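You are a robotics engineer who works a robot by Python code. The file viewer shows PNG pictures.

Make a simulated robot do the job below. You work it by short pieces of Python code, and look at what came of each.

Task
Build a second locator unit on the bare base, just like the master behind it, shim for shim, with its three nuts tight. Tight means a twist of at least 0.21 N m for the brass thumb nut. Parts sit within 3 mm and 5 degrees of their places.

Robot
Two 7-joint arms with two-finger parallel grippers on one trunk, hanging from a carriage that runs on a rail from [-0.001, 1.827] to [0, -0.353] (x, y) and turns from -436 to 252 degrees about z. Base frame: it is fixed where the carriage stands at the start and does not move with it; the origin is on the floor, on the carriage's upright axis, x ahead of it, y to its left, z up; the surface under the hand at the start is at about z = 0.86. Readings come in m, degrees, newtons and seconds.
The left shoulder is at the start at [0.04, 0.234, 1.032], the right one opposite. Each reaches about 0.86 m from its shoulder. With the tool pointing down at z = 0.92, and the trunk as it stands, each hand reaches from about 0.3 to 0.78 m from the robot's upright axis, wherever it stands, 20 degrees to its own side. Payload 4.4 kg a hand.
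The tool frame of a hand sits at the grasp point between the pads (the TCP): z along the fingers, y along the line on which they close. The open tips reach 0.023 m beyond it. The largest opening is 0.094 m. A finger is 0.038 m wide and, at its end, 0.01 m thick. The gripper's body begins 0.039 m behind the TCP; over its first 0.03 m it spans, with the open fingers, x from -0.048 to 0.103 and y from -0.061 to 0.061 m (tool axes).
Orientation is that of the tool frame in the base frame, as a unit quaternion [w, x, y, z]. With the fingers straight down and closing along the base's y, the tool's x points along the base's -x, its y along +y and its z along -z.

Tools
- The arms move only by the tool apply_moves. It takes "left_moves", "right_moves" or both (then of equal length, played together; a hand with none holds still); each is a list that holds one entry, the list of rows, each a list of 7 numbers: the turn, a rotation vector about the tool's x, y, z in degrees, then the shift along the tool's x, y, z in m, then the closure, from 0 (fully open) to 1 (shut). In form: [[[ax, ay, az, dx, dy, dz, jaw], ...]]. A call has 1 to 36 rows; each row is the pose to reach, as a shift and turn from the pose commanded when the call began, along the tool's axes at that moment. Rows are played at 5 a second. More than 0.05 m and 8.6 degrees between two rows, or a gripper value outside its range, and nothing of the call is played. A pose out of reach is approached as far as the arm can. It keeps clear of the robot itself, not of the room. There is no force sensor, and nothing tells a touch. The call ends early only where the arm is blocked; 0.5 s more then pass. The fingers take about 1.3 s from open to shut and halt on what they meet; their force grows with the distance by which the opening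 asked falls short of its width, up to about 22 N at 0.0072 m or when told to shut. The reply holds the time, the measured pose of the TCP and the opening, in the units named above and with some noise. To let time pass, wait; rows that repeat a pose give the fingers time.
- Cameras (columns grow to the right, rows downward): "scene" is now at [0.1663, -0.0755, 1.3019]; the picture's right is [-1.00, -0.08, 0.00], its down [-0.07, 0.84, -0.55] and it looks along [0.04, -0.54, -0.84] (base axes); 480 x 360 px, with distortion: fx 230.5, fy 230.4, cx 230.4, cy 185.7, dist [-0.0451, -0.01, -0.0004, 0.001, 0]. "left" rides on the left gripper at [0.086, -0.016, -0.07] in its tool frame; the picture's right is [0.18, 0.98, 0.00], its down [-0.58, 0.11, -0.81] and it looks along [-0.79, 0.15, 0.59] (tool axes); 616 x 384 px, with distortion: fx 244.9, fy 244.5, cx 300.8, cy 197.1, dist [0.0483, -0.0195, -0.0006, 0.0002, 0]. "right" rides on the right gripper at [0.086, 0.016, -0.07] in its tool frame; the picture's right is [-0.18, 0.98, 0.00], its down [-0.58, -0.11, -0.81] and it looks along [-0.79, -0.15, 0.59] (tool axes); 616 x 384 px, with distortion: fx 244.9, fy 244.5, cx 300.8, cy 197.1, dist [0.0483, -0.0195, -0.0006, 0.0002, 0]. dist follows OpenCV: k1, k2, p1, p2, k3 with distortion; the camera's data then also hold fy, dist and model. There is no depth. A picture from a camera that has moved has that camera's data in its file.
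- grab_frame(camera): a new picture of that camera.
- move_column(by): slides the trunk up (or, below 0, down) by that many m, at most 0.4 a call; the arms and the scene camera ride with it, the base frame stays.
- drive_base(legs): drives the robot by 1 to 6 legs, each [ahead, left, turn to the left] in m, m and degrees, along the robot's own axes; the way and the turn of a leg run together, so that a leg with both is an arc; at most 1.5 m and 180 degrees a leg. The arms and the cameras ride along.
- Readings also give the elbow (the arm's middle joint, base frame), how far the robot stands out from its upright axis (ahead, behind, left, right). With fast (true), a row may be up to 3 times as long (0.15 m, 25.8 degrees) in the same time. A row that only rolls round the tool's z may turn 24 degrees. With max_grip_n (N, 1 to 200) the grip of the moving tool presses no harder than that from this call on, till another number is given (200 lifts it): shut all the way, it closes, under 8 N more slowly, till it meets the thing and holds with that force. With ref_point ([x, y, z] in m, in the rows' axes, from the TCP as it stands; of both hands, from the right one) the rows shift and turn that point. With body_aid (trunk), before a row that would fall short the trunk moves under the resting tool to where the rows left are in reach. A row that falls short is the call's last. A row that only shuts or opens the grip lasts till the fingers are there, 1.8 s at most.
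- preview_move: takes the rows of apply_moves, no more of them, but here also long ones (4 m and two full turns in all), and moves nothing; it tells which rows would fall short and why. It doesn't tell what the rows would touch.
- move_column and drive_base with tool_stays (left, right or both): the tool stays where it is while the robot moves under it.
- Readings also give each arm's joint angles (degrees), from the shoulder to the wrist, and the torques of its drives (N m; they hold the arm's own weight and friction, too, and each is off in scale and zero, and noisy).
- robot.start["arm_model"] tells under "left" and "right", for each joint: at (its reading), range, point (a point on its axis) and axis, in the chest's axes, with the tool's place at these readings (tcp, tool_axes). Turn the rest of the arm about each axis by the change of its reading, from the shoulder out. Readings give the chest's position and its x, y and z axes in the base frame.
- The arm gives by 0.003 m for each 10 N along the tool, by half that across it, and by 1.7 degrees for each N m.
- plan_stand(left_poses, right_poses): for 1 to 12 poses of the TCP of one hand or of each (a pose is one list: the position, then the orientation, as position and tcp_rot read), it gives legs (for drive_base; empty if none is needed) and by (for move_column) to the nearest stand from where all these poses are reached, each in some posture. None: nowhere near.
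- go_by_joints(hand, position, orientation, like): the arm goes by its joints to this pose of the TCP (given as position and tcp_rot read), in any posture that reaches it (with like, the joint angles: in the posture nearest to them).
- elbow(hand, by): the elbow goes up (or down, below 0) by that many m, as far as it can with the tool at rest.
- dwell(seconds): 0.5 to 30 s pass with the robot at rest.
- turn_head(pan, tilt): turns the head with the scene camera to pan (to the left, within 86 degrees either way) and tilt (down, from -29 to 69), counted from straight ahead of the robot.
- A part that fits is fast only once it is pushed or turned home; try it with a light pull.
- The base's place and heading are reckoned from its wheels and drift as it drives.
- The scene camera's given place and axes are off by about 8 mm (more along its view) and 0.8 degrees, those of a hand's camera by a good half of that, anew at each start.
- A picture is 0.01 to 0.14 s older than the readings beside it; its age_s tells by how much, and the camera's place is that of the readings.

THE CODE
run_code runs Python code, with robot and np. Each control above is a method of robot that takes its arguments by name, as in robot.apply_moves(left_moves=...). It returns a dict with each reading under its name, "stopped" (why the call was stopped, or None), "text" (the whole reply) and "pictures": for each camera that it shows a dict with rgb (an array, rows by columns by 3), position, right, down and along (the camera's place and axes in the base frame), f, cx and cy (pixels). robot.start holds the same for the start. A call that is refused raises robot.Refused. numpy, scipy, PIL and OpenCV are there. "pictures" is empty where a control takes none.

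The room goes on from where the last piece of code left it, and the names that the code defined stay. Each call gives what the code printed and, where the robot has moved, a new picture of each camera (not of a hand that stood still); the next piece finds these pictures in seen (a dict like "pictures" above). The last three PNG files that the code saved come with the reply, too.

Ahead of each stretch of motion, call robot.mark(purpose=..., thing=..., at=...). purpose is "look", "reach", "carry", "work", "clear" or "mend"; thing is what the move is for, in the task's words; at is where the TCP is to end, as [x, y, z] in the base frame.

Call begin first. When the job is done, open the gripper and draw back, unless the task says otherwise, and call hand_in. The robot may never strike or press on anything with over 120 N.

Request:
begin()

```text
The code runs in /workdir/runs/start0.
time: 0.0
left_position: [0.4929, -0.0647, 1.2573]
left_tcp_rot: [0.001, -0.001, 1.0, 0.0]
left_gripper_width: 0.0941
left_joint angles: [128.8, -4.8, -86.0, 47.3, 120.4, -115.2, 60.4]
left_joint torques: [19.04, 5.05, 4.83, -3.71, -0.01, 0.01, -0.08]
left_elbow: [0.3287, 0.1734, 1.2695]
right_position: [0.3367, -0.394, 1.2186]
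right_tcp_rot: [0.0, 0.0, 1.0, 0.001]
right_gripper_width: 0.0938
right_joint angles: [168.9, 61.8, -129.1, 103.6, 129.8, -115.2, 38.5]
right_joint torques: [9.33, -13.35, 5.44, -3.5, -0.05, 0.0, 0.01]
right_elbow: [0.0976, -0.5515, 1.2259]
trunk travel left (down, up): [-0.169, 0.601]
robot x, y, heading: [0.0018, -0.0057, -0.0]
stands out: [0.546, 0.094, 0.296, 0.634]
chest position: [-0.0003, -0.0001, 1.032]
chest axes: [[1.0, 0.0, 0.0], [0.0, 1.0, 0.0], [0.0, 0.0, 1.0]]
head pan, tilt: [-85.3, 57.0]
at 0 s; pictures: scene, right, left
```

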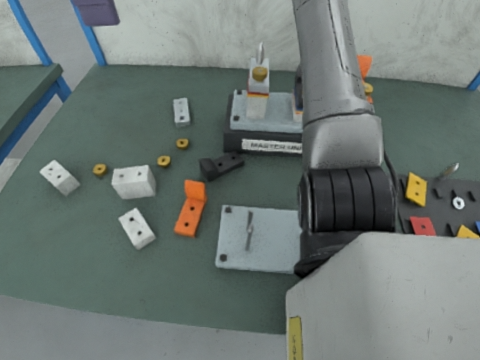

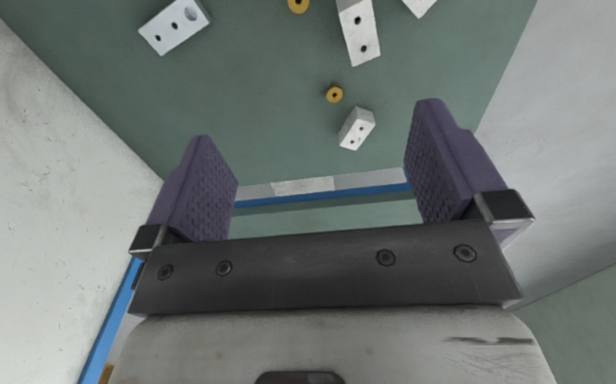

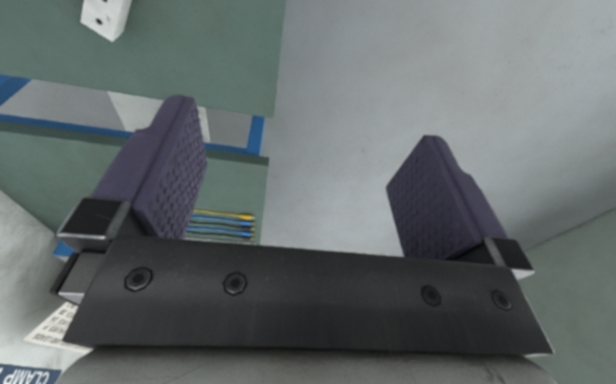

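```python
import numpy as np, cv2, json
from PIL import Image
s=robot.start
for k,v in s.items():
    if k=='pictures':
        for c,p in v.items():
            print(c,{kk:(vv if kk!='rgb' else vv.shape) for kk,vv in p.items()})
    else: print(k,v)
im=s['pictures']['scene']['rgb']
Image.fromarray(im).resize((1440,1080),Image.BICUBIC).save('s0.png')
import os; print(os.listdir('.')); print([m for m in dir(robot) if not m.startswith('_')])
```

```text
stopped None
text time: 0.0
left_position: [0.4929, -0.0647, 1.2573]
left_tcp_rot: [0.001, -0.001, 1.0, 0.0]
left_gripper_width: 0.0941
left_joint angles: [128.8, -4.8, -86.0, 47.3, 120.4, -115.2, 60.4]
left_joint torques: [19.04, 5.05, 4.83, -3.71, -0.01, 0.01, -0.08]
left_elbow: [0.3287, 0.1734, 1.2695]
right_position: [0.3367, -0.394, 1.2186]
right_tcp_rot: [0.0, 0.0, 1.0, 0.001]
right_gripper_width: 0.0938
right_joint angles: [168.9, 61.8, -129.1, 103.6, 129.8, -115.2, 38.5]
right_joint torques: [9.33, -13.35, 5.44, -3.5, -0.05, 0.0, 0.01]
right_elbow: [0.0976, -0.5515, 1.2259]
trunk travel left (down, up): [-0.169, 0.601]
robot x, y, heading: [0.0018, -0.0057, -0.0]
stands out: [0.546, 0.094, 0.296, 0.634]
chest position: [-0.0003, -0.0001, 1.032]
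chest axes: [[1.0, 0.0, 0.0], [0.0, 1.0, 0.0], [0.0, 0.0, 1.0]]
head pan, tilt: [-85.3, 57.0]
time 0.0
left_position [0.4929, -0.0647, 1.2573]
left_tcp_rot [0.001, -0.001, 1.0, 0.0]
left_gripper_width 0.0941
left_joint angles [128.8, -4.8, -86.0, 47.3, 120.4, -115.2, 60.4]
left_joint torques [19.04, 5.05, 4.83, -3.71, -0.01, 0.01, -0.08]
left_elbow [0.3287, 0.1734, 1.2695]
right_position [0.3367, -0.394, 1.2186]
right_tcp_rot [0.0, 0.0, 1.0, 0.001]
right_gripper_width 0.0938
right_joint angles [168.9, 61.8, -129.1, 103.6, 129.8, -115.2, 38.5]
right_joint torques [9.33, -13.35, 5.44, -3.5, -0.05, 0.0, 0.01]
right_elbow [0.0976, -0.5515, 1.2259]
trunk travel left (down, up) [-0.169, 0.601]
robot x, y, heading [0.0018, -0.0057, -0.0]
stands out [0.546, 0.094, 0.296, 0.634]
chest position [-0.0003, -0.0001, 1.032]
chest axes [[1.0, 0.0, 0.0], [0.0, 1.0, 0.0], [0.0, 0.0, 1.0]]
head pan, tilt [-85.3, 57.0]
scene {'position': array([ 0.1663, -0.0755,  1.3019]), 'right': array([-0.9966, -0.0822,  0.    ]), 'down': array([-0.0689,  0.8354, -0.5452]), 'along': array([ 0.0448, -0.5434, -0.8383]), 'f': 230.5, 'cx': 230.4, 'cy': 185.7, 'fy': 230.4, 'dist': array([-0.0451, -0.01  , -0.0004,  0.001 ,  0.    ]), 'model': 'radial', 'age_s': 0.023, 'rgb': (360, 480, 3)}
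right {'position': array([ 0.2502, -0.3758,  1.2871]), 'right': array([ 0.1839,  0.983 , -0.001 ]), 'down': array([ 0.5805, -0.1078,  0.8071]), 'along': array([ 0.7932, -0.1491, -0.5904]), 'f': 244.9, 'cx': 300.8, 'cy': 197.1, 'fy': 244.5, 'dist': array([ 0.0483, -0.0195, -0.0006,  0.0002,  0.    ]), 'model': 'radial', 'age_s': 0.038, 'rgb': (384, 616, 3)}
left {'position': array([ 0.4078, -0.0801,  1.326 ]), 'right': array([-0.1854,  0.9827,  0.0013]), 'down': array([0.5819, 0.1087, 0.8059]), 'along': array([ 0.7918,  0.1503, -0.592 ]), 'f': 244.9, 'cx': 300.8, 'cy': 197.1, 'fy': 244.5, 'dist': array([ 0.0483, -0.0195, -0.0006,  0.0002,  0.    ]), 'model': 'radial', 'age_s': 0.025, 'rgb': (384, 616, 3)}
arm_model {'left': {'at': [128.77, -4.79, -86.03, 47.27, 120.35, -115.17, 60.45], 'range': [[-66.0, 170.0], [-23.0, 147.0], [-147.0, 147.0], [2.0, 144.0], [-164.0, 164.0], [-115.0, 115.0], [-172.0, 172.0]], 'point': [[0.04, 0.1614, 0.0], [0.04, 0.2344, 0.0], [0.1273, 0.225, 0.0701], [0.3276, 0.172, 0.2338], [0.3943, 0.1092, 0.2923], [0.4934, -0.065, 0.3863], [0.4934, -0.065, 0.3313]], 'axis': [[0.0, -1.0, 0.0], [-0.6263, 0.0, 0.7796], [-0.7769, 0.0836, -0.6241], [0.6203, -0.0689, -0.7814], [-0.4476, 0.7869, -0.4247], [-0.8693, -0.4943, 0.0003], [0.0005, -0.0004, 1.0]], 'slides': [False, False, False, False, False, False, False], 'tcp': [0.4933, -0.0649, 0.2243], 'tool_axes': [[-1.0, -0.0013, 0.0005], [-0.0013, 1.0, 0.0004], [-0.0005, 0.0004, -1.0]]}, 'right': {'at': [168.86, 61.79, -129.06, 103.62, 129.82, -115.17, 38.5], 'range': [[-66.0, 170.0], [-23.0, 147.0], [-147.0, 147.0], [2.0, 144.0], [-164.0, 164.0], [-115.0, 115.0], [-172.0, 172.0]], 'point': [[0.04, -0.1614, 0.0], [0.04, -0.2343, 0.0], [0.0503, -0.3334, 0.0521], [0.0977, -0.5529, 0.1909], [0.1797, -0.5182, 0.2533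], [0.3364, -0.3933, 0.3473], [0.3364, -0.3933, 0.2923]], 'axis': [[0.0, -1.0, 0.0], [0.9812, 0.0, -0.1932], [0.0913, -0.8812, 0.4638], [-0.6545, 0.2979, 0.6949], [0.7079, 0.5643, 0.4248], [0.6231, -0.7822, 0.0006], [0.0001, -0.0008, -1.0]], 'slides': [False, False, False, False, False, False, False], 'tcp': [0.3364, -0.3934, 0.1853], 'tool_axes': [[-1.0, -0.0008, -0.0001], [-0.0008, 1.0, -0.0008], [0.0001, -0.0008, -1.0]]}}
['now.json', '.link', 's0.png', '.new', '.mark', '.shown', 'printed.txt', 'pics']
['Refused', 'start']
at 0 s; pictures: s0.png
```

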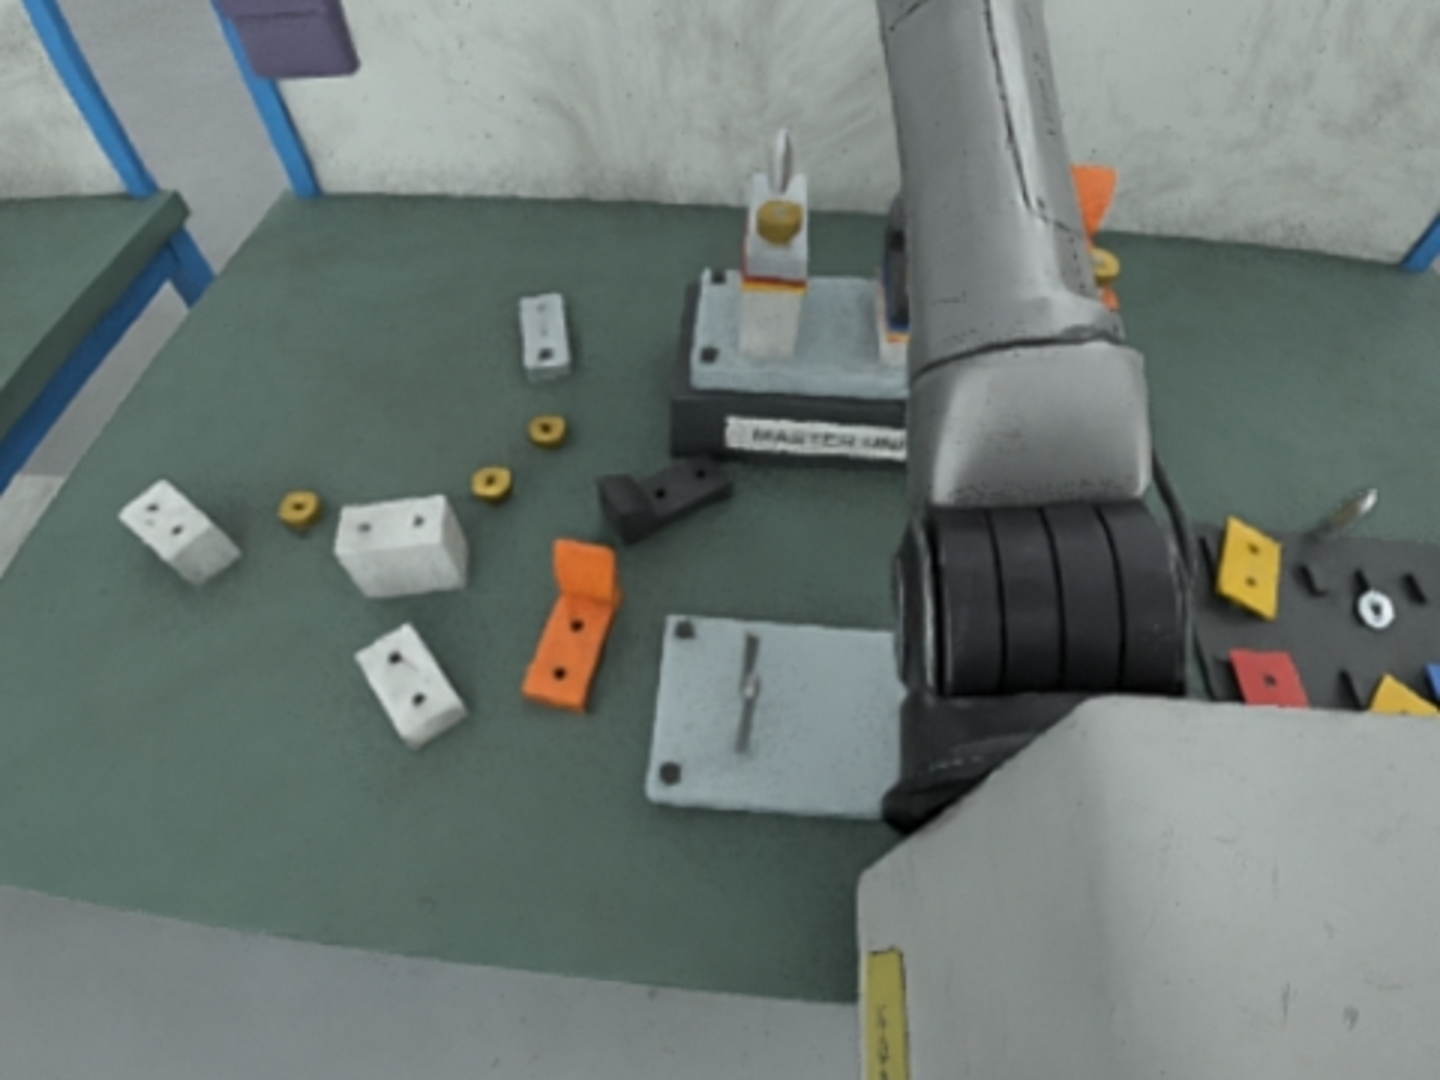

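```python
lib = r'''
import numpy as np, cv2, json, pickle, time
from PIL import Image, ImageDraw
from scipy.spatial.transform import Rotation as Rot
from scipy.optimize import least_squares
def Kd(p):
    K=np.array([[p['f'],0,p['cx']],[0,p.get('fy',p['f']),p['cy']],[0,0,1.]])
    return K,np.array(p.get('dist',np.zeros(5)),float)
def Rc(p):
    R=np.stack([p['right'],p['down'],p['along']],1).astype(float)
    u,s,vt=np.linalg.svd(R); return u@vt
def ray(p,uv):
    K,d=Kd(p)
    n=cv2.undistortPointsIter(np.array(uv,float).reshape(-1,1,2),K,d,None,None,(3,50,1e-9)).reshape(-1,2)
    r=(Rc(p)@np.c_[n,np.ones(len(n))].T).T
    return r/np.linalg.norm(r,axis=1,keepdims=True)
def onz(p,uv,z):
    r=ray(p,uv); o=np.array(p['position'])
    t=(z-o[2])/r[:,2]
    return (o+r*t[:,None]).squeeze()
def proj(p,X):
    K,d=Kd(p); X=np.array(X,float).reshape(-1,3)
    c=(X-np.array(p['position']))@Rc(p)
    uv,_=cv2.projectPoints(c,np.zeros(3),np.zeros(3),K,d)
    return uv.reshape(-1,2).squeeze()
def tri(obs):
    A=np.zeros((3,3));b=np.zeros(3)
    for p,uv in obs:
        r=ray(p,uv)[0];M=np.eye(3)-np.outer(r,r);A+=M;b+=M@np.array(p['position'])
    X=np.linalg.solve(A,b)
    return X,[np.round(proj(p,X)-np.array(uv),2) for p,uv in obs]
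def crop(p,box,sc,name,grid=0,pts=None,gain=1.0):
    rgb=p['rgb'] if isinstance(p,dict) else p
    x0,y0,x1,y1=box
    a=np.clip(rgb.astype(float)*gain,0,255).astype(np.uint8)
    im=Image.fromarray(a).crop(box).resize((int((x1-x0)*sc),int((y1-y0)*sc)),Image.BICUBIC)
    d=ImageDraw.Draw(im)
    if grid:
        for x in range((x0//grid+1)*grid,x1,grid):
            X=(x-x0+.5)*sc; d.line([(X,0),(X,8)],fill=(255,255,0)); d.text((X+2,8),str(x),fill=(255,255,0))
            for y in range((y0//grid+1)*grid,y1,grid):
                Y=(y-y0+.5)*sc; d.point([(X,Y),(X+1,Y),(X,Y+1),(X-1,Y),(X,Y-1)],fill=(0,255,255))
        for y in range((y0//grid+1)*grid,y1,grid):
            Y=(y-y0+.5)*sc; d.line([(0,Y),(8,Y)],fill=(255,255,0)); d.text((10,Y-5),str(y),fill=(255,255,0))
    if pts is not None:
        for u,v in np.array(pts).reshape(-1,2):
            X=(u-x0+.5)*sc;Y=(v-y0+.5)*sc
            d.line([(X-4,Y),(X+4,Y)],fill=(255,0,255));d.line([(X,Y-4),(X,Y+4)],fill=(255,0,255))
    if name: im.save(name)
    return im
def q2R(q): return Rot.from_quat([q[1],q[2],q[3],q[0]]).as_matrix()
def R2q(R):
    x,y,z,w=Rot.from_matrix(R).as_quat(); return [float(w),float(x),float(y),float(z)]
np.set_printoptions(precision=4,suppress=True,linewidth=160)
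'''
open('lib.py','w').write(lib); exec(lib)
P0=robot.start['pictures']
p=P0['scene']
for n,uv in dict(baseFL=(650,800),baseBL=(668,617),edge1=(0,885),edge2=(850,1000),back1=(300,197),back2=(1420,268),masterFL=(672,455),blk=(200,580),pin=(1320,540),far=(1439,700)).items():
    print(n,onz(p,np.array(uv)/3-1/3,0.86))
print(open('now.json').read()[:500]); print(os.listdir('pics'))
```

```text
baseFL [ 0.2014 -0.1802  0.86  ]
baseBL [ 0.2032 -0.3099  0.86  ]
edge1 [ 0.603  -0.0821  0.86  ]
edge2 [ 0.0802 -0.0811  0.86  ]
back1 [ 0.7089 -0.8448  0.86  ]
back2 [-0.6439 -0.8464  0.86  ]
masterFL [ 0.2155 -0.4642  0.86  ]
blk [ 0.5655 -0.3107  0.86  ]
pin [-0.3177 -0.4212  0.86  ]
far [-0.3594 -0.2836  0.86  ]
{"scene": "pics/001_scene", "right": "pics/001_right", "left": "pics/001_left"}
['001_scene.png', '001_right.png', '000_scene.png', '000_left.json', '001_right.json', '000_left.png', '000_scene.json', '000_right.png', '001_left.png', '001_left.json', '001_scene.json', '000_right.json']
at 0 s; pictures: none, as the robot has not moved
```

```python
for n,(uv,z) in dict(holder=((545,330),.875),nut1=((547,428),.872),nut2=((490,480),.872),nut3=((299,506),.872),blkA=((165,518),.91),blkB=((392,522),.92),blkC=((405,678),.895),orange=((568,650),.872),black=((680,483),.872),stud=((742,750),.872),dowel=((747,690),.872),mstud=((765,355),.92)).items():
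    print(n,onz(p,np.array(uv)/3-1/3,z))
lib2=r'''
AM=robot.start['arm_model']
def fk(hand,q,full=False):
    m=AM[hand]; R=np.eye(3); t=np.zeros(3); pts=[];axs=[]
    for i in range(7):
        a=np.array(m['axis'][i]);a=a/np.linalg.norm(a);c=np.array(m['point'][i])
        pts.append(R@c+t);axs.append(R@a)
        Ri=Rot.from_rotvec(a*np.radians(q[i]-m['at'][i])).as_matrix()
        t=R@(c-Ri@c)+t; R=R@Ri
    T=np.array(m['tool_axes']).T
    if full: return R@np.array(m['tcp'])+t,R@T,np.array(pts),np.array(axs)
    return R@np.array(m['tcp'])+t,R@T
def ik(hand,pos,R,q0,w=1e-4):
    rg=np.array(AM[hand]['range']); q0=np.clip(q0,rg[:,0]+.01,rg[:,1]-.01)
    def f(q):
        p,Rr=fk(hand,q); return np.r_[(p-pos)*10,Rot.from_matrix(Rr@R.T).as_rotvec(),w*np.radians(q-q0)]
    r=least_squares(f,q0,bounds=(rg[:,0],rg[:,1]),x_scale=50)
    return r.x,np.linalg.norm(r.fun[:3])/10,np.degrees(np.linalg.norm(r.fun[3:6]))
def Rz(a): return Rot.from_euler('z',a,degrees=True).as_matrix()
RD=np.diag([-1.,1,-1])
'''
open('lib2.py','w').write(lib2); exec(lib2)
for h in ['left','right']:
    pp,R,pts,ax=fk(h,AM[h]['at'],True); print(np.linalg.norm(np.diff(pts,axis=0),axis=1))
    pp,R,pts,ax=fk(h,[0]*7,True); print(pp,R,pts,ax)
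for ys in [0.08,0.12,0.16,0.2]:
    print('stand',ys)
    for h,X in [('left',(.34,-.57,.875)),('left',(.55,-.3,.89)),('left',(.14,-.22,.9)),('left',(.14,-.22,1.03)),('left',(-.05,-.22,.9)),('left',(-.05,-.22,1.03)),('right',(.14,-.22,.92)),('right',(.14,-.22,1.03)),('right',(-.05,-.22,1.03)),('right',(-.32,-.42,.88)),('right',(-.3,-.2,.88))]:
        c=Rz(90)@(np.array(X)-[0,ys,1.032])
        q,e,a=ik(h,c,RD,np.array([40,40,-50,70,60,-70,30.]))
        print(h,X,np.round(q),round(e,4),round(a,1))
```

```text
holder [ 0.3493 -0.5975  0.875 ]
nut1 [ 0.323  -0.4754  0.872 ]
nut2 [ 0.3577 -0.4155  0.872 ]
nut3 [ 0.5049 -0.3776  0.872 ]
blkA [ 0.5729 -0.3325  0.91  ]
blkB [ 0.3954 -0.3356  0.92  ]
blkC [ 0.3629 -0.2333  0.895 ]
orange [ 0.2678 -0.2724  0.872 ]
black [ 0.2049 -0.4247  0.872 ]
stud [ 0.1462 -0.2129  0.872 ]
dowel [ 0.1447 -0.2535  0.872 ]
mstud [ 0.1437 -0.5257  0.92  ]
[0.073  0.1124 0.2641 0.1087 0.2214 0.055 ]
[ 0.0401  0.2344 -0.862 ] [[-1.     -0.      0.0001]
 [-0.      1.     -0.    ]
 [-0.0001 -0.     -1.    ]] [[ 0.04    0.1614  0.    ]
 [ 0.04    0.2344  0.    ]
 [ 0.04    0.2344 -0.1124]
 [ 0.0713  0.2344 -0.3746]
 [ 0.0401  0.2344 -0.4787]
 [ 0.0401  0.2344 -0.7   ]
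 [ 0.0401  0.2344 -0.755 ]] [[ 0.     -1.      0.    ]
 [ 1.      0.      0.0001]
 [-0.0001  0.0001  1.    ]
 [-0.0001 -1.      0.0001]
 [-0.      0.0001  1.    ]
 [ 0.     -1.      0.0001]
 [-0.0001  0.      1.    ]]
[0.0729 0.1124 0.264  0.1087 0.2213 0.055 ]
[ 0.0401 -0.2344 -0.862 ] [[-1.     -0.0002  0.0003]
 [-0.0002  1.     -0.0001]
 [-0.0003 -0.0001 -1.    ]] [[ 0.04   -0.1614  0.    ]
 [ 0.04   -0.2343  0.    ]
 [ 0.04   -0.2343 -0.1124]
 [ 0.0713 -0.2344 -0.3746]
 [ 0.04   -0.2344 -0.4787]
 [ 0.04   -0.2344 -0.7   ]
 [ 0.0401 -0.2344 -0.755 ]] [[ 0.     -1.      0.    ]
 [-1.      0.     -0.    ]
 [ 0.      0.     -1.    ]
 [ 0.0001 -1.     -0.    ]
 [ 0.0002  0.0001 -1.    ]
 [ 0.0001 -1.     -0.    ]
 [ 0.0003 -0.0001 -1.    ]]
stand 0.08
left (0.34, -0.57, 0.875) [  72.   36.  -52.   67.   65. -108.   22.] 0.0 0.0
left (0.55, -0.3, 0.89) [ 46.  93. -45. 108.  92. -91.  16.] 0.0 0.0
left (0.14, -0.22, 0.9) [  67.   36.  -59.  144.   93. -115.  104.] 0.0004 0.4
left (0.14, -0.22, 1.03) [  95.   38.  -61.  137.  118. -108.  105.] 0.0 0.0
left (-0.05, -0.22, 0.9) [  72.    4.  -70.  124.   85. -115.  116.] 0.0 0.0
left (-0.05, -0.22, 1.03) [  96.    5.  -67.  118.  107. -108.  117.] 0.0 0.0
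right (0.14, -0.22, 0.92) [  76.   -9.  -72.  109.   83. -114.  115.] 0.0 0.0
right (0.14, -0.22, 1.03) [  95.   -9.  -67.  104.  100. -110.  116.] 0.0 0.0
right (-0.05, -0.22, 1.03) [  97.   22.  -65.  130.  113. -106.  113.] 0.0 0.0
right (-0.32, -0.42, 0.88) [  60.   52.  -48.  107.   77. -112.   46.] 0.0 0.0
right (-0.3, -0.2, 0.88) [  52.   74.  -46.  144.   98. -103.   68.] 0.0086 7.8
stand 0.12
left (0.34, -0.57, 0.875) [  77.   29.  -54.   51.   62. -104.   15.] 0.0 0.0
left (0.55, -0.3, 0.89) [ 47.  84. -40. 101.  87. -98.  15.] 0.0 0.0
left (0.14, -0.22, 0.9) [  69.   37.  -60.  137.   90. -113.   96.] 0.0 0.0
left (0.14, -0.22, 1.03) [  92.   37.  -60.  130.  113. -112.   98.] 0.0 0.0
left (-0.05, -0.22, 0.9) [  72.    6.  -69.  118.   83. -115.  108.] 0.0 0.0
left (-0.05, -0.22, 1.03) [  93.    5.  -65.  112.  103. -112.  110.] 0.0 0.0
right (0.14, -0.22, 0.92) [  78.   -7.  -71.  104.   82. -112.  107.] 0.0 0.0
right (0.14, -0.22, 1.03) [  96.   -7.  -69.   98.   99. -109.  108.] 0.0 0.0
right (-0.05, -0.22, 1.03) [  94.   22.  -64.  124.  109. -111.  106.] 0.0 0.0
right (-0.32, -0.42, 0.88) [  63.   48.  -49.   98.   74. -112.   41.] 0.0 0.0
right (-0.3, -0.2, 0.88) [  52.   70.  -45.  143.   90. -105.   68.] 0.0 0.0
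stand 0.16
left (0.34, -0.57, 0.875) [ 84.  18. -56.  24.  58. -97.   2.] 0.0 0.0
left (0.55, -0.3, 0.89) [  52.   75.  -39.   94.   82. -103.   13.] 0.0 0.0
left (0.14, -0.22, 0.9) [  68.   36.  -58.  130.   87. -115.   88.] 0.0 0.0
left (0.14, -0.22, 1.03) [  90.   36.  -59.  124.  108. -115.   92.] 0.0 0.0
left (-0.05, -0.22, 0.9) [  72.    6.  -67.  112.   80. -115.  100.] 0.0 0.0
left (-0.05, -0.22, 1.03) [  91.    6.  -64.  106.   99. -115.  103.] 0.0 0.0
right (0.14, -0.22, 0.92) [  78.   -6.  -71.   98.   80. -112.  100.] 0.0 0.0
right (0.14, -0.22, 1.03) [  94.   -7.  -68.   92.   95. -112.  101.] 0.0 0.0
right (-0.05, -0.22, 1.03) [  90.   21.  -62.  118.  104. -115.  100.] 0.0 0.0
right (-0.32, -0.42, 0.88) [  66.   43.  -50.   88.   71. -111.   35.] 0.0 0.0
right (-0.3, -0.2, 0.88) [  54.   65.  -46.  135.   87. -108.   64.] 0.0 0.0
stand 0.2
left (0.34, -0.57, 0.875) [ 88.  13. -65.  10.  65. -84.  -3.] 0.0097 8.9
left (0.55, -0.3, 0.89) [  57.   68.  -41.   85.   76. -107.   10.] 0.0 0.0
left (0.14, -0.22, 0.9) [  68.   35.  -58.  123.   84. -115.   81.] 0.0 0.0
left (0.14, -0.22, 1.03) [  91.   35.  -63.  117.  104. -114.   84.] 0.0 0.0
left (-0.05, -0.22, 0.9) [  72.    7.  -66.  105.   78. -115.   92.] 0.0 0.0
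left (-0.05, -0.22, 1.03) [  91.    6.  -65.  100.   96. -115.   95.] 0.0 0.0
right (0.14, -0.22, 0.92) [  76.   -7.  -67.   91.   75. -115.   92.] 0.0 0.0
right (0.14, -0.22, 1.03) [  91.   -8.  -65.   86.   90. -115.   94.] 0.0 0.0
right (-0.05, -0.22, 1.03) [  90.   21.  -63.  111.  101. -115.   92.] 0.0 0.0
right (-0.32, -0.42, 0.88) [  69.   38.  -52.   77.   68. -110.   30.] 0.0 0.0
right (-0.3, -0.2, 0.88) [  56.   61.  -46.  128.   85. -110.   60.] 0.0 0.0
at 0 s; pictures: none, as the robot has not moved
```

```python
robot.mark(purpose="reach",thing="stand facing the bare base",at=[-0.06,-0.36,1.257])
r=robot.drive_base(legs=[[0,0.135,0],[0,0,-90]])
print(r['text'])
robot.mark(purpose="look",thing="bare base and master",at=[-0.06,-0.36,1.257])
r=robot.turn_head(pan=0,tilt=58)
print(r['text']); 
```

```text
time: 5.0
left_position: [-0.075, -0.3563, 1.2568]
left_tcp_rot: [0.001, 0.714, 0.7, 0.002]
left_gripper_width: 0.0941
left_joint angles: [128.8, -4.8, -86.1, 47.2, 120.3, -115.2, 60.4]
left_joint torques: [18.88, 5.71, 4.9, -3.59, -0.03, 0.08, -0.04]
left_elbow: [0.1631, -0.1967, 1.2653]
right_position: [-0.4006, -0.1925, 1.2178]
right_tcp_rot: [-0.001, 0.714, 0.7, -0.001]
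right_gripper_width: 0.0938
right_joint angles: [168.9, 61.8, -129.1, 103.6, 129.8, -115.1, 38.5]
right_joint torques: [9.1, -13.9, 5.44, -2.96, -0.06, -0.1, -0.01]
right_elbow: [-0.5514, 0.0471, 1.2217]
trunk travel left (down, up): [-0.169, 0.601]
robot x, y, heading: [0.0004, 0.1343, -91.1]
stands out: [0.546, 0.094, 0.296, 0.634]
chest position: [0.0005, 0.136, 1.0328]
chest axes: [[-0.0204, -0.9998, -0.0002], [0.9998, -0.0204, -0.0002], [0.0002, -0.0002, 1.0]]
head pan, tilt: [-85.3, 57.0]
time: 7.0
left_position: [-0.0751, -0.3554, 1.257]
left_tcp_rot: [0.0, 0.713, 0.701, 0.001]
left_gripper_width: 0.0941
left_joint angles: [128.8, -4.8, -86.0, 47.3, 120.4, -115.2, 60.4]
left_joint torques: [19.19, 5.04, 4.77, -3.68, -0.03, 0.01, -0.08]
left_elbow: [0.1667, -0.1968, 1.2641]
right_position: [-0.4009, -0.1935, 1.2173]
right_tcp_rot: [-0.001, 0.714, 0.7, -0.001]
right_gripper_width: 0.0938
right_joint angles: [168.9, 61.8, -129.1, 103.6, 129.8, -115.2, 38.5]
right_joint torques: [9.08, -13.27, 5.25, -3.22, -0.01, -0.02, -0.02]
right_elbow: [-0.557, 0.049, 1.2215]
trunk travel left (down, up): [-0.169, 0.601]
robot x, y, heading: [0.0003, 0.1343, -91.0]
stands out: [0.546, 0.094, 0.296, 0.634]
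chest position: [0.0008, 0.1358, 1.0327]
chest axes: [[-0.0194, -0.9998, 0.0], [0.9998, -0.0194, 0.0], [0.0, 0.0, 1.0]]
head pan, tilt: [0.1, 58.1]
at 7 s; pictures: scene, right, left
```

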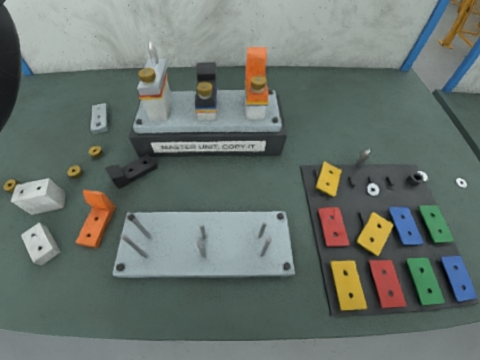

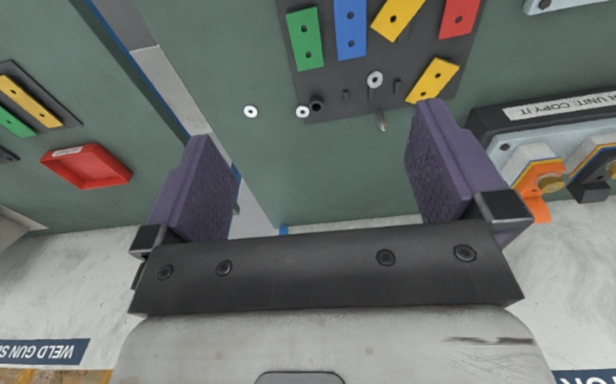

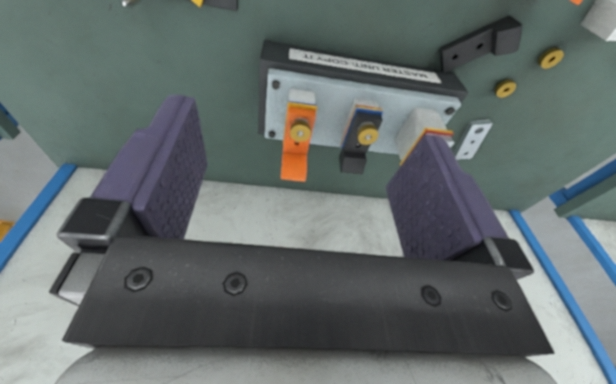

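```python
P1={k:dict(v) for k,v in seen.items()}
def avg(cam,n=8):
    fs=[]
    for i in range(n):
        g=robot.grab_frame(camera=cam); fs.append(g['pictures'][cam])
    p=dict(fs[-1]); p['rgb']=np.clip(np.mean([f['rgb'].astype(float) for f in fs],0)+.5,0,255).astype(np.uint8)
    for k in ['position','right','down','along']: p[k]=np.mean([f[k] for f in fs],0)
    p['g']={k:v for k,v in g.items() if k not in('pictures',)}
    return p
A1={c:avg(c) for c in ['scene','left','right']}
print(A1['scene']['g'])
crop(A1['scene'],(120,30,300,165),8,'a.png',grid=10,gain=1.2)
crop(A1['scene'],(290,130,480,330),6,'b.png',grid=10,gain=1.2)
crop(A1['left'],(250,20,500,200),6,'c.png',grid=10,gain=1.2)
```

```text
{'stopped': None, 'text': 'taken', 'taken': ''}
at 7 s; pictures: a.png, b.png, c.png
```

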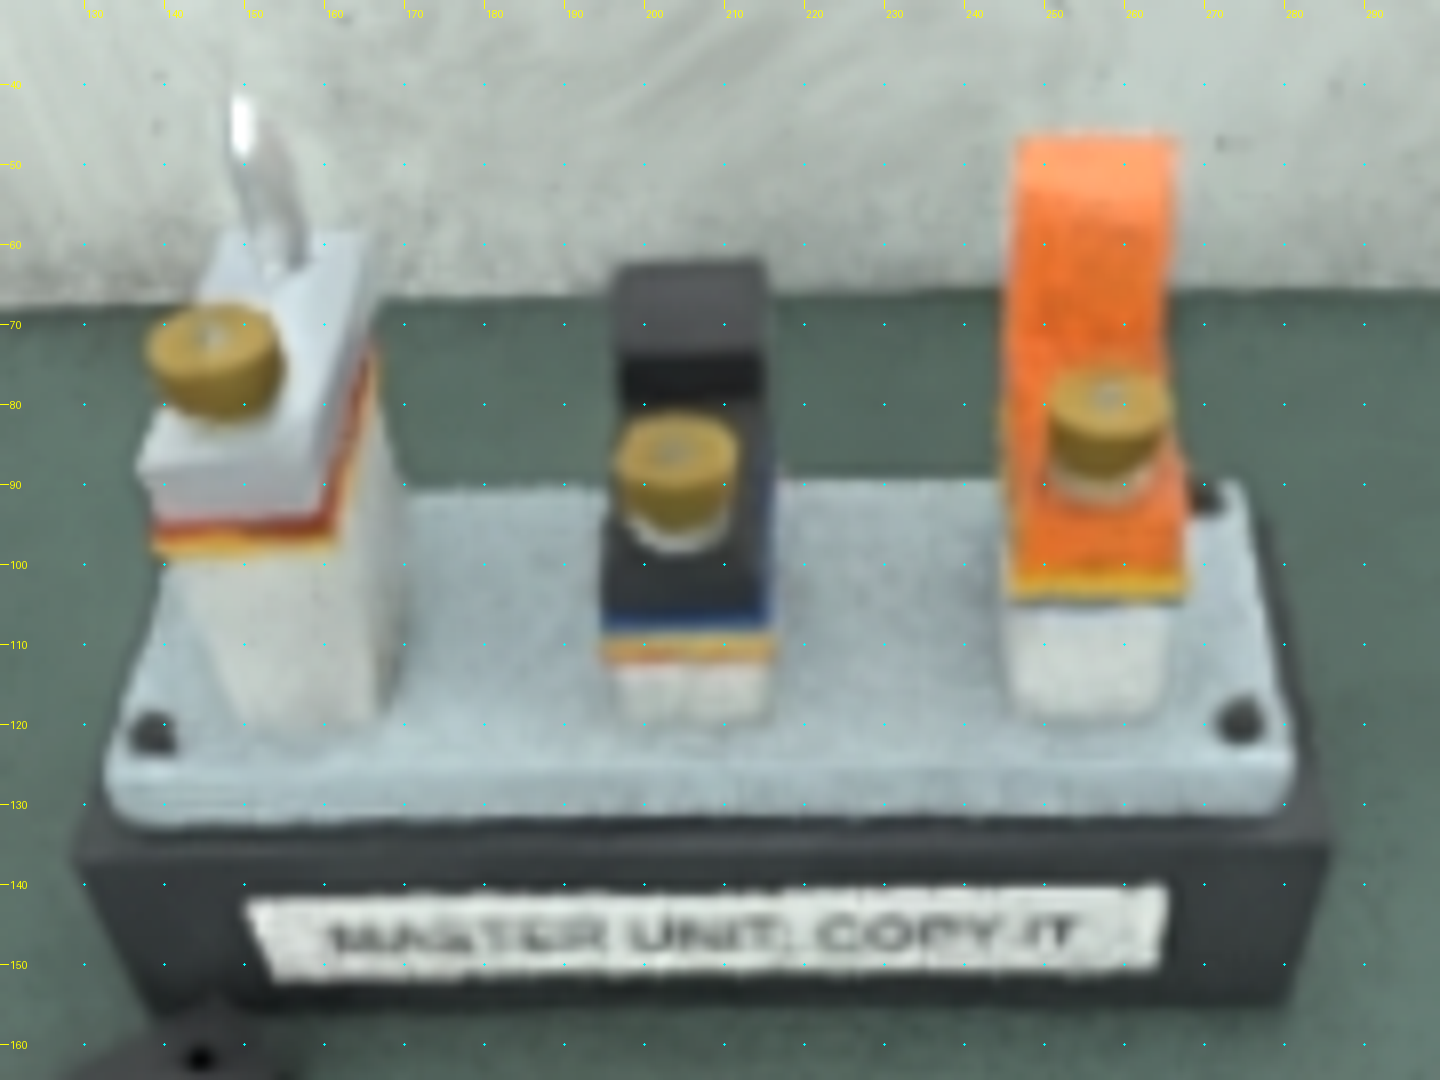

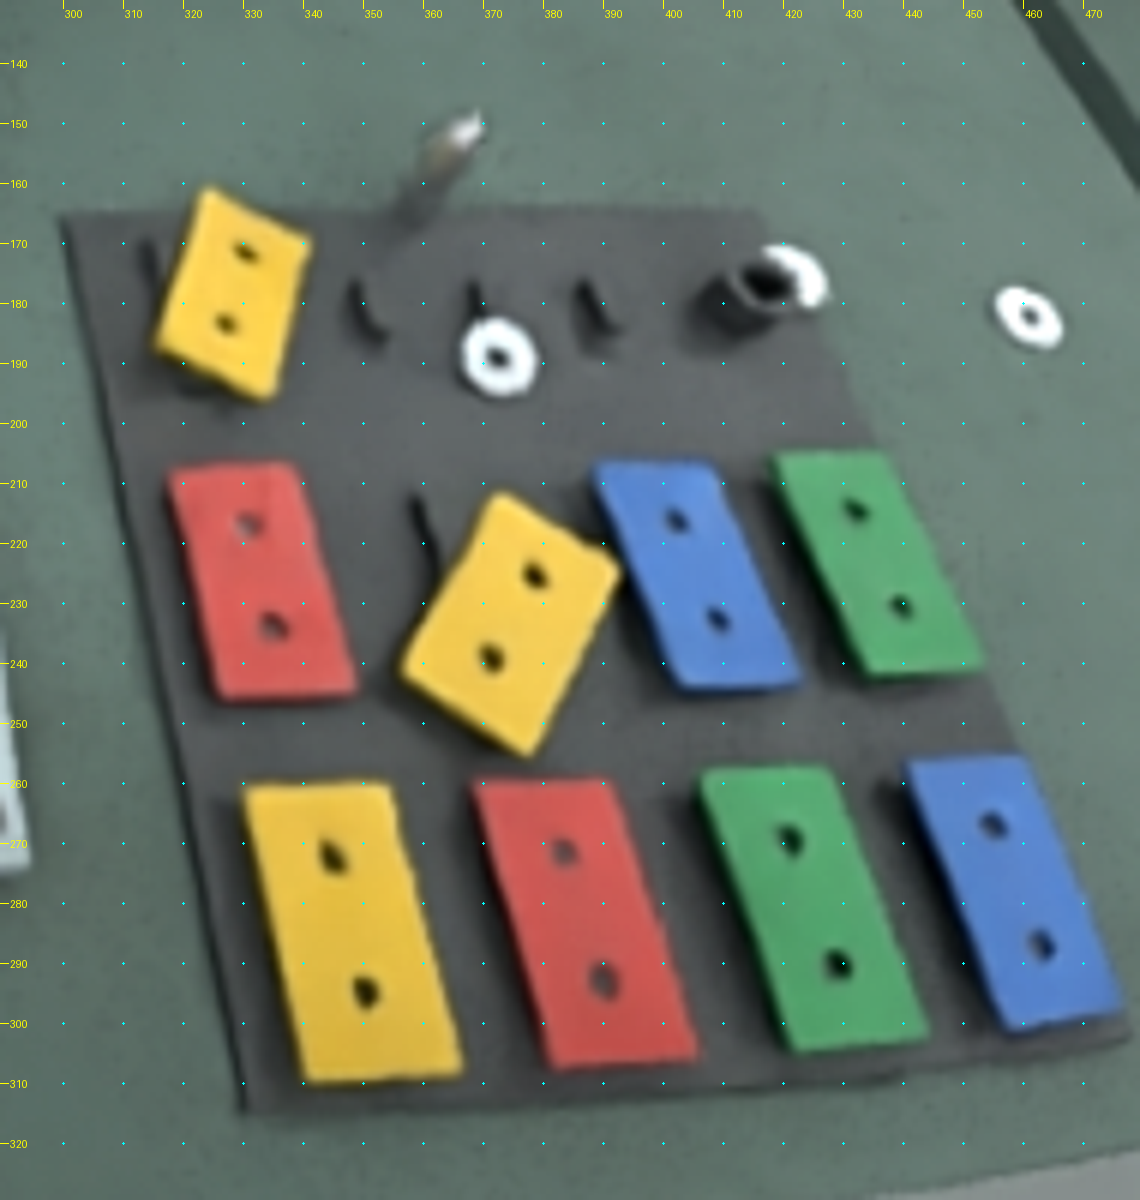

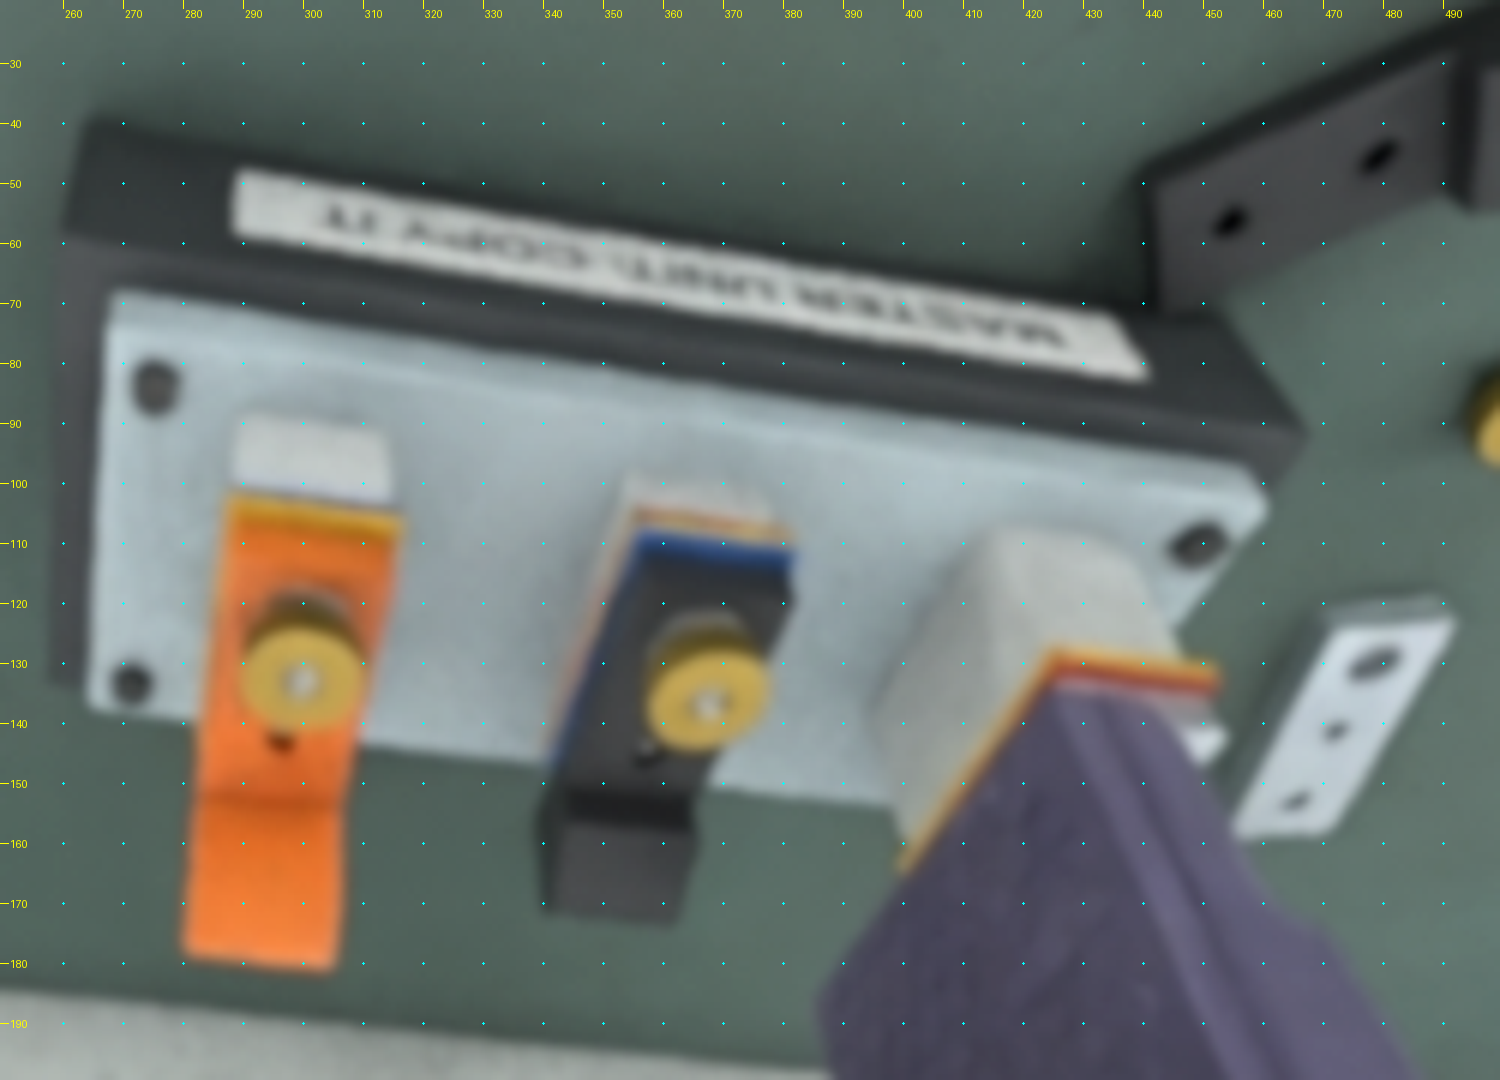

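```python
crop(A1['scene'],(0,90,170,280),7,'a.png',grid=10,gain=1.2)
crop(A1['scene'],(100,195,310,290),7,'b.png',grid=10,gain=1.2)
crop(A1['right'],(230,0,500,150),6,'c.png',grid=10,gain=1.2)
```

```text
at 7 s; pictures: a.png, b.png, c.png
```

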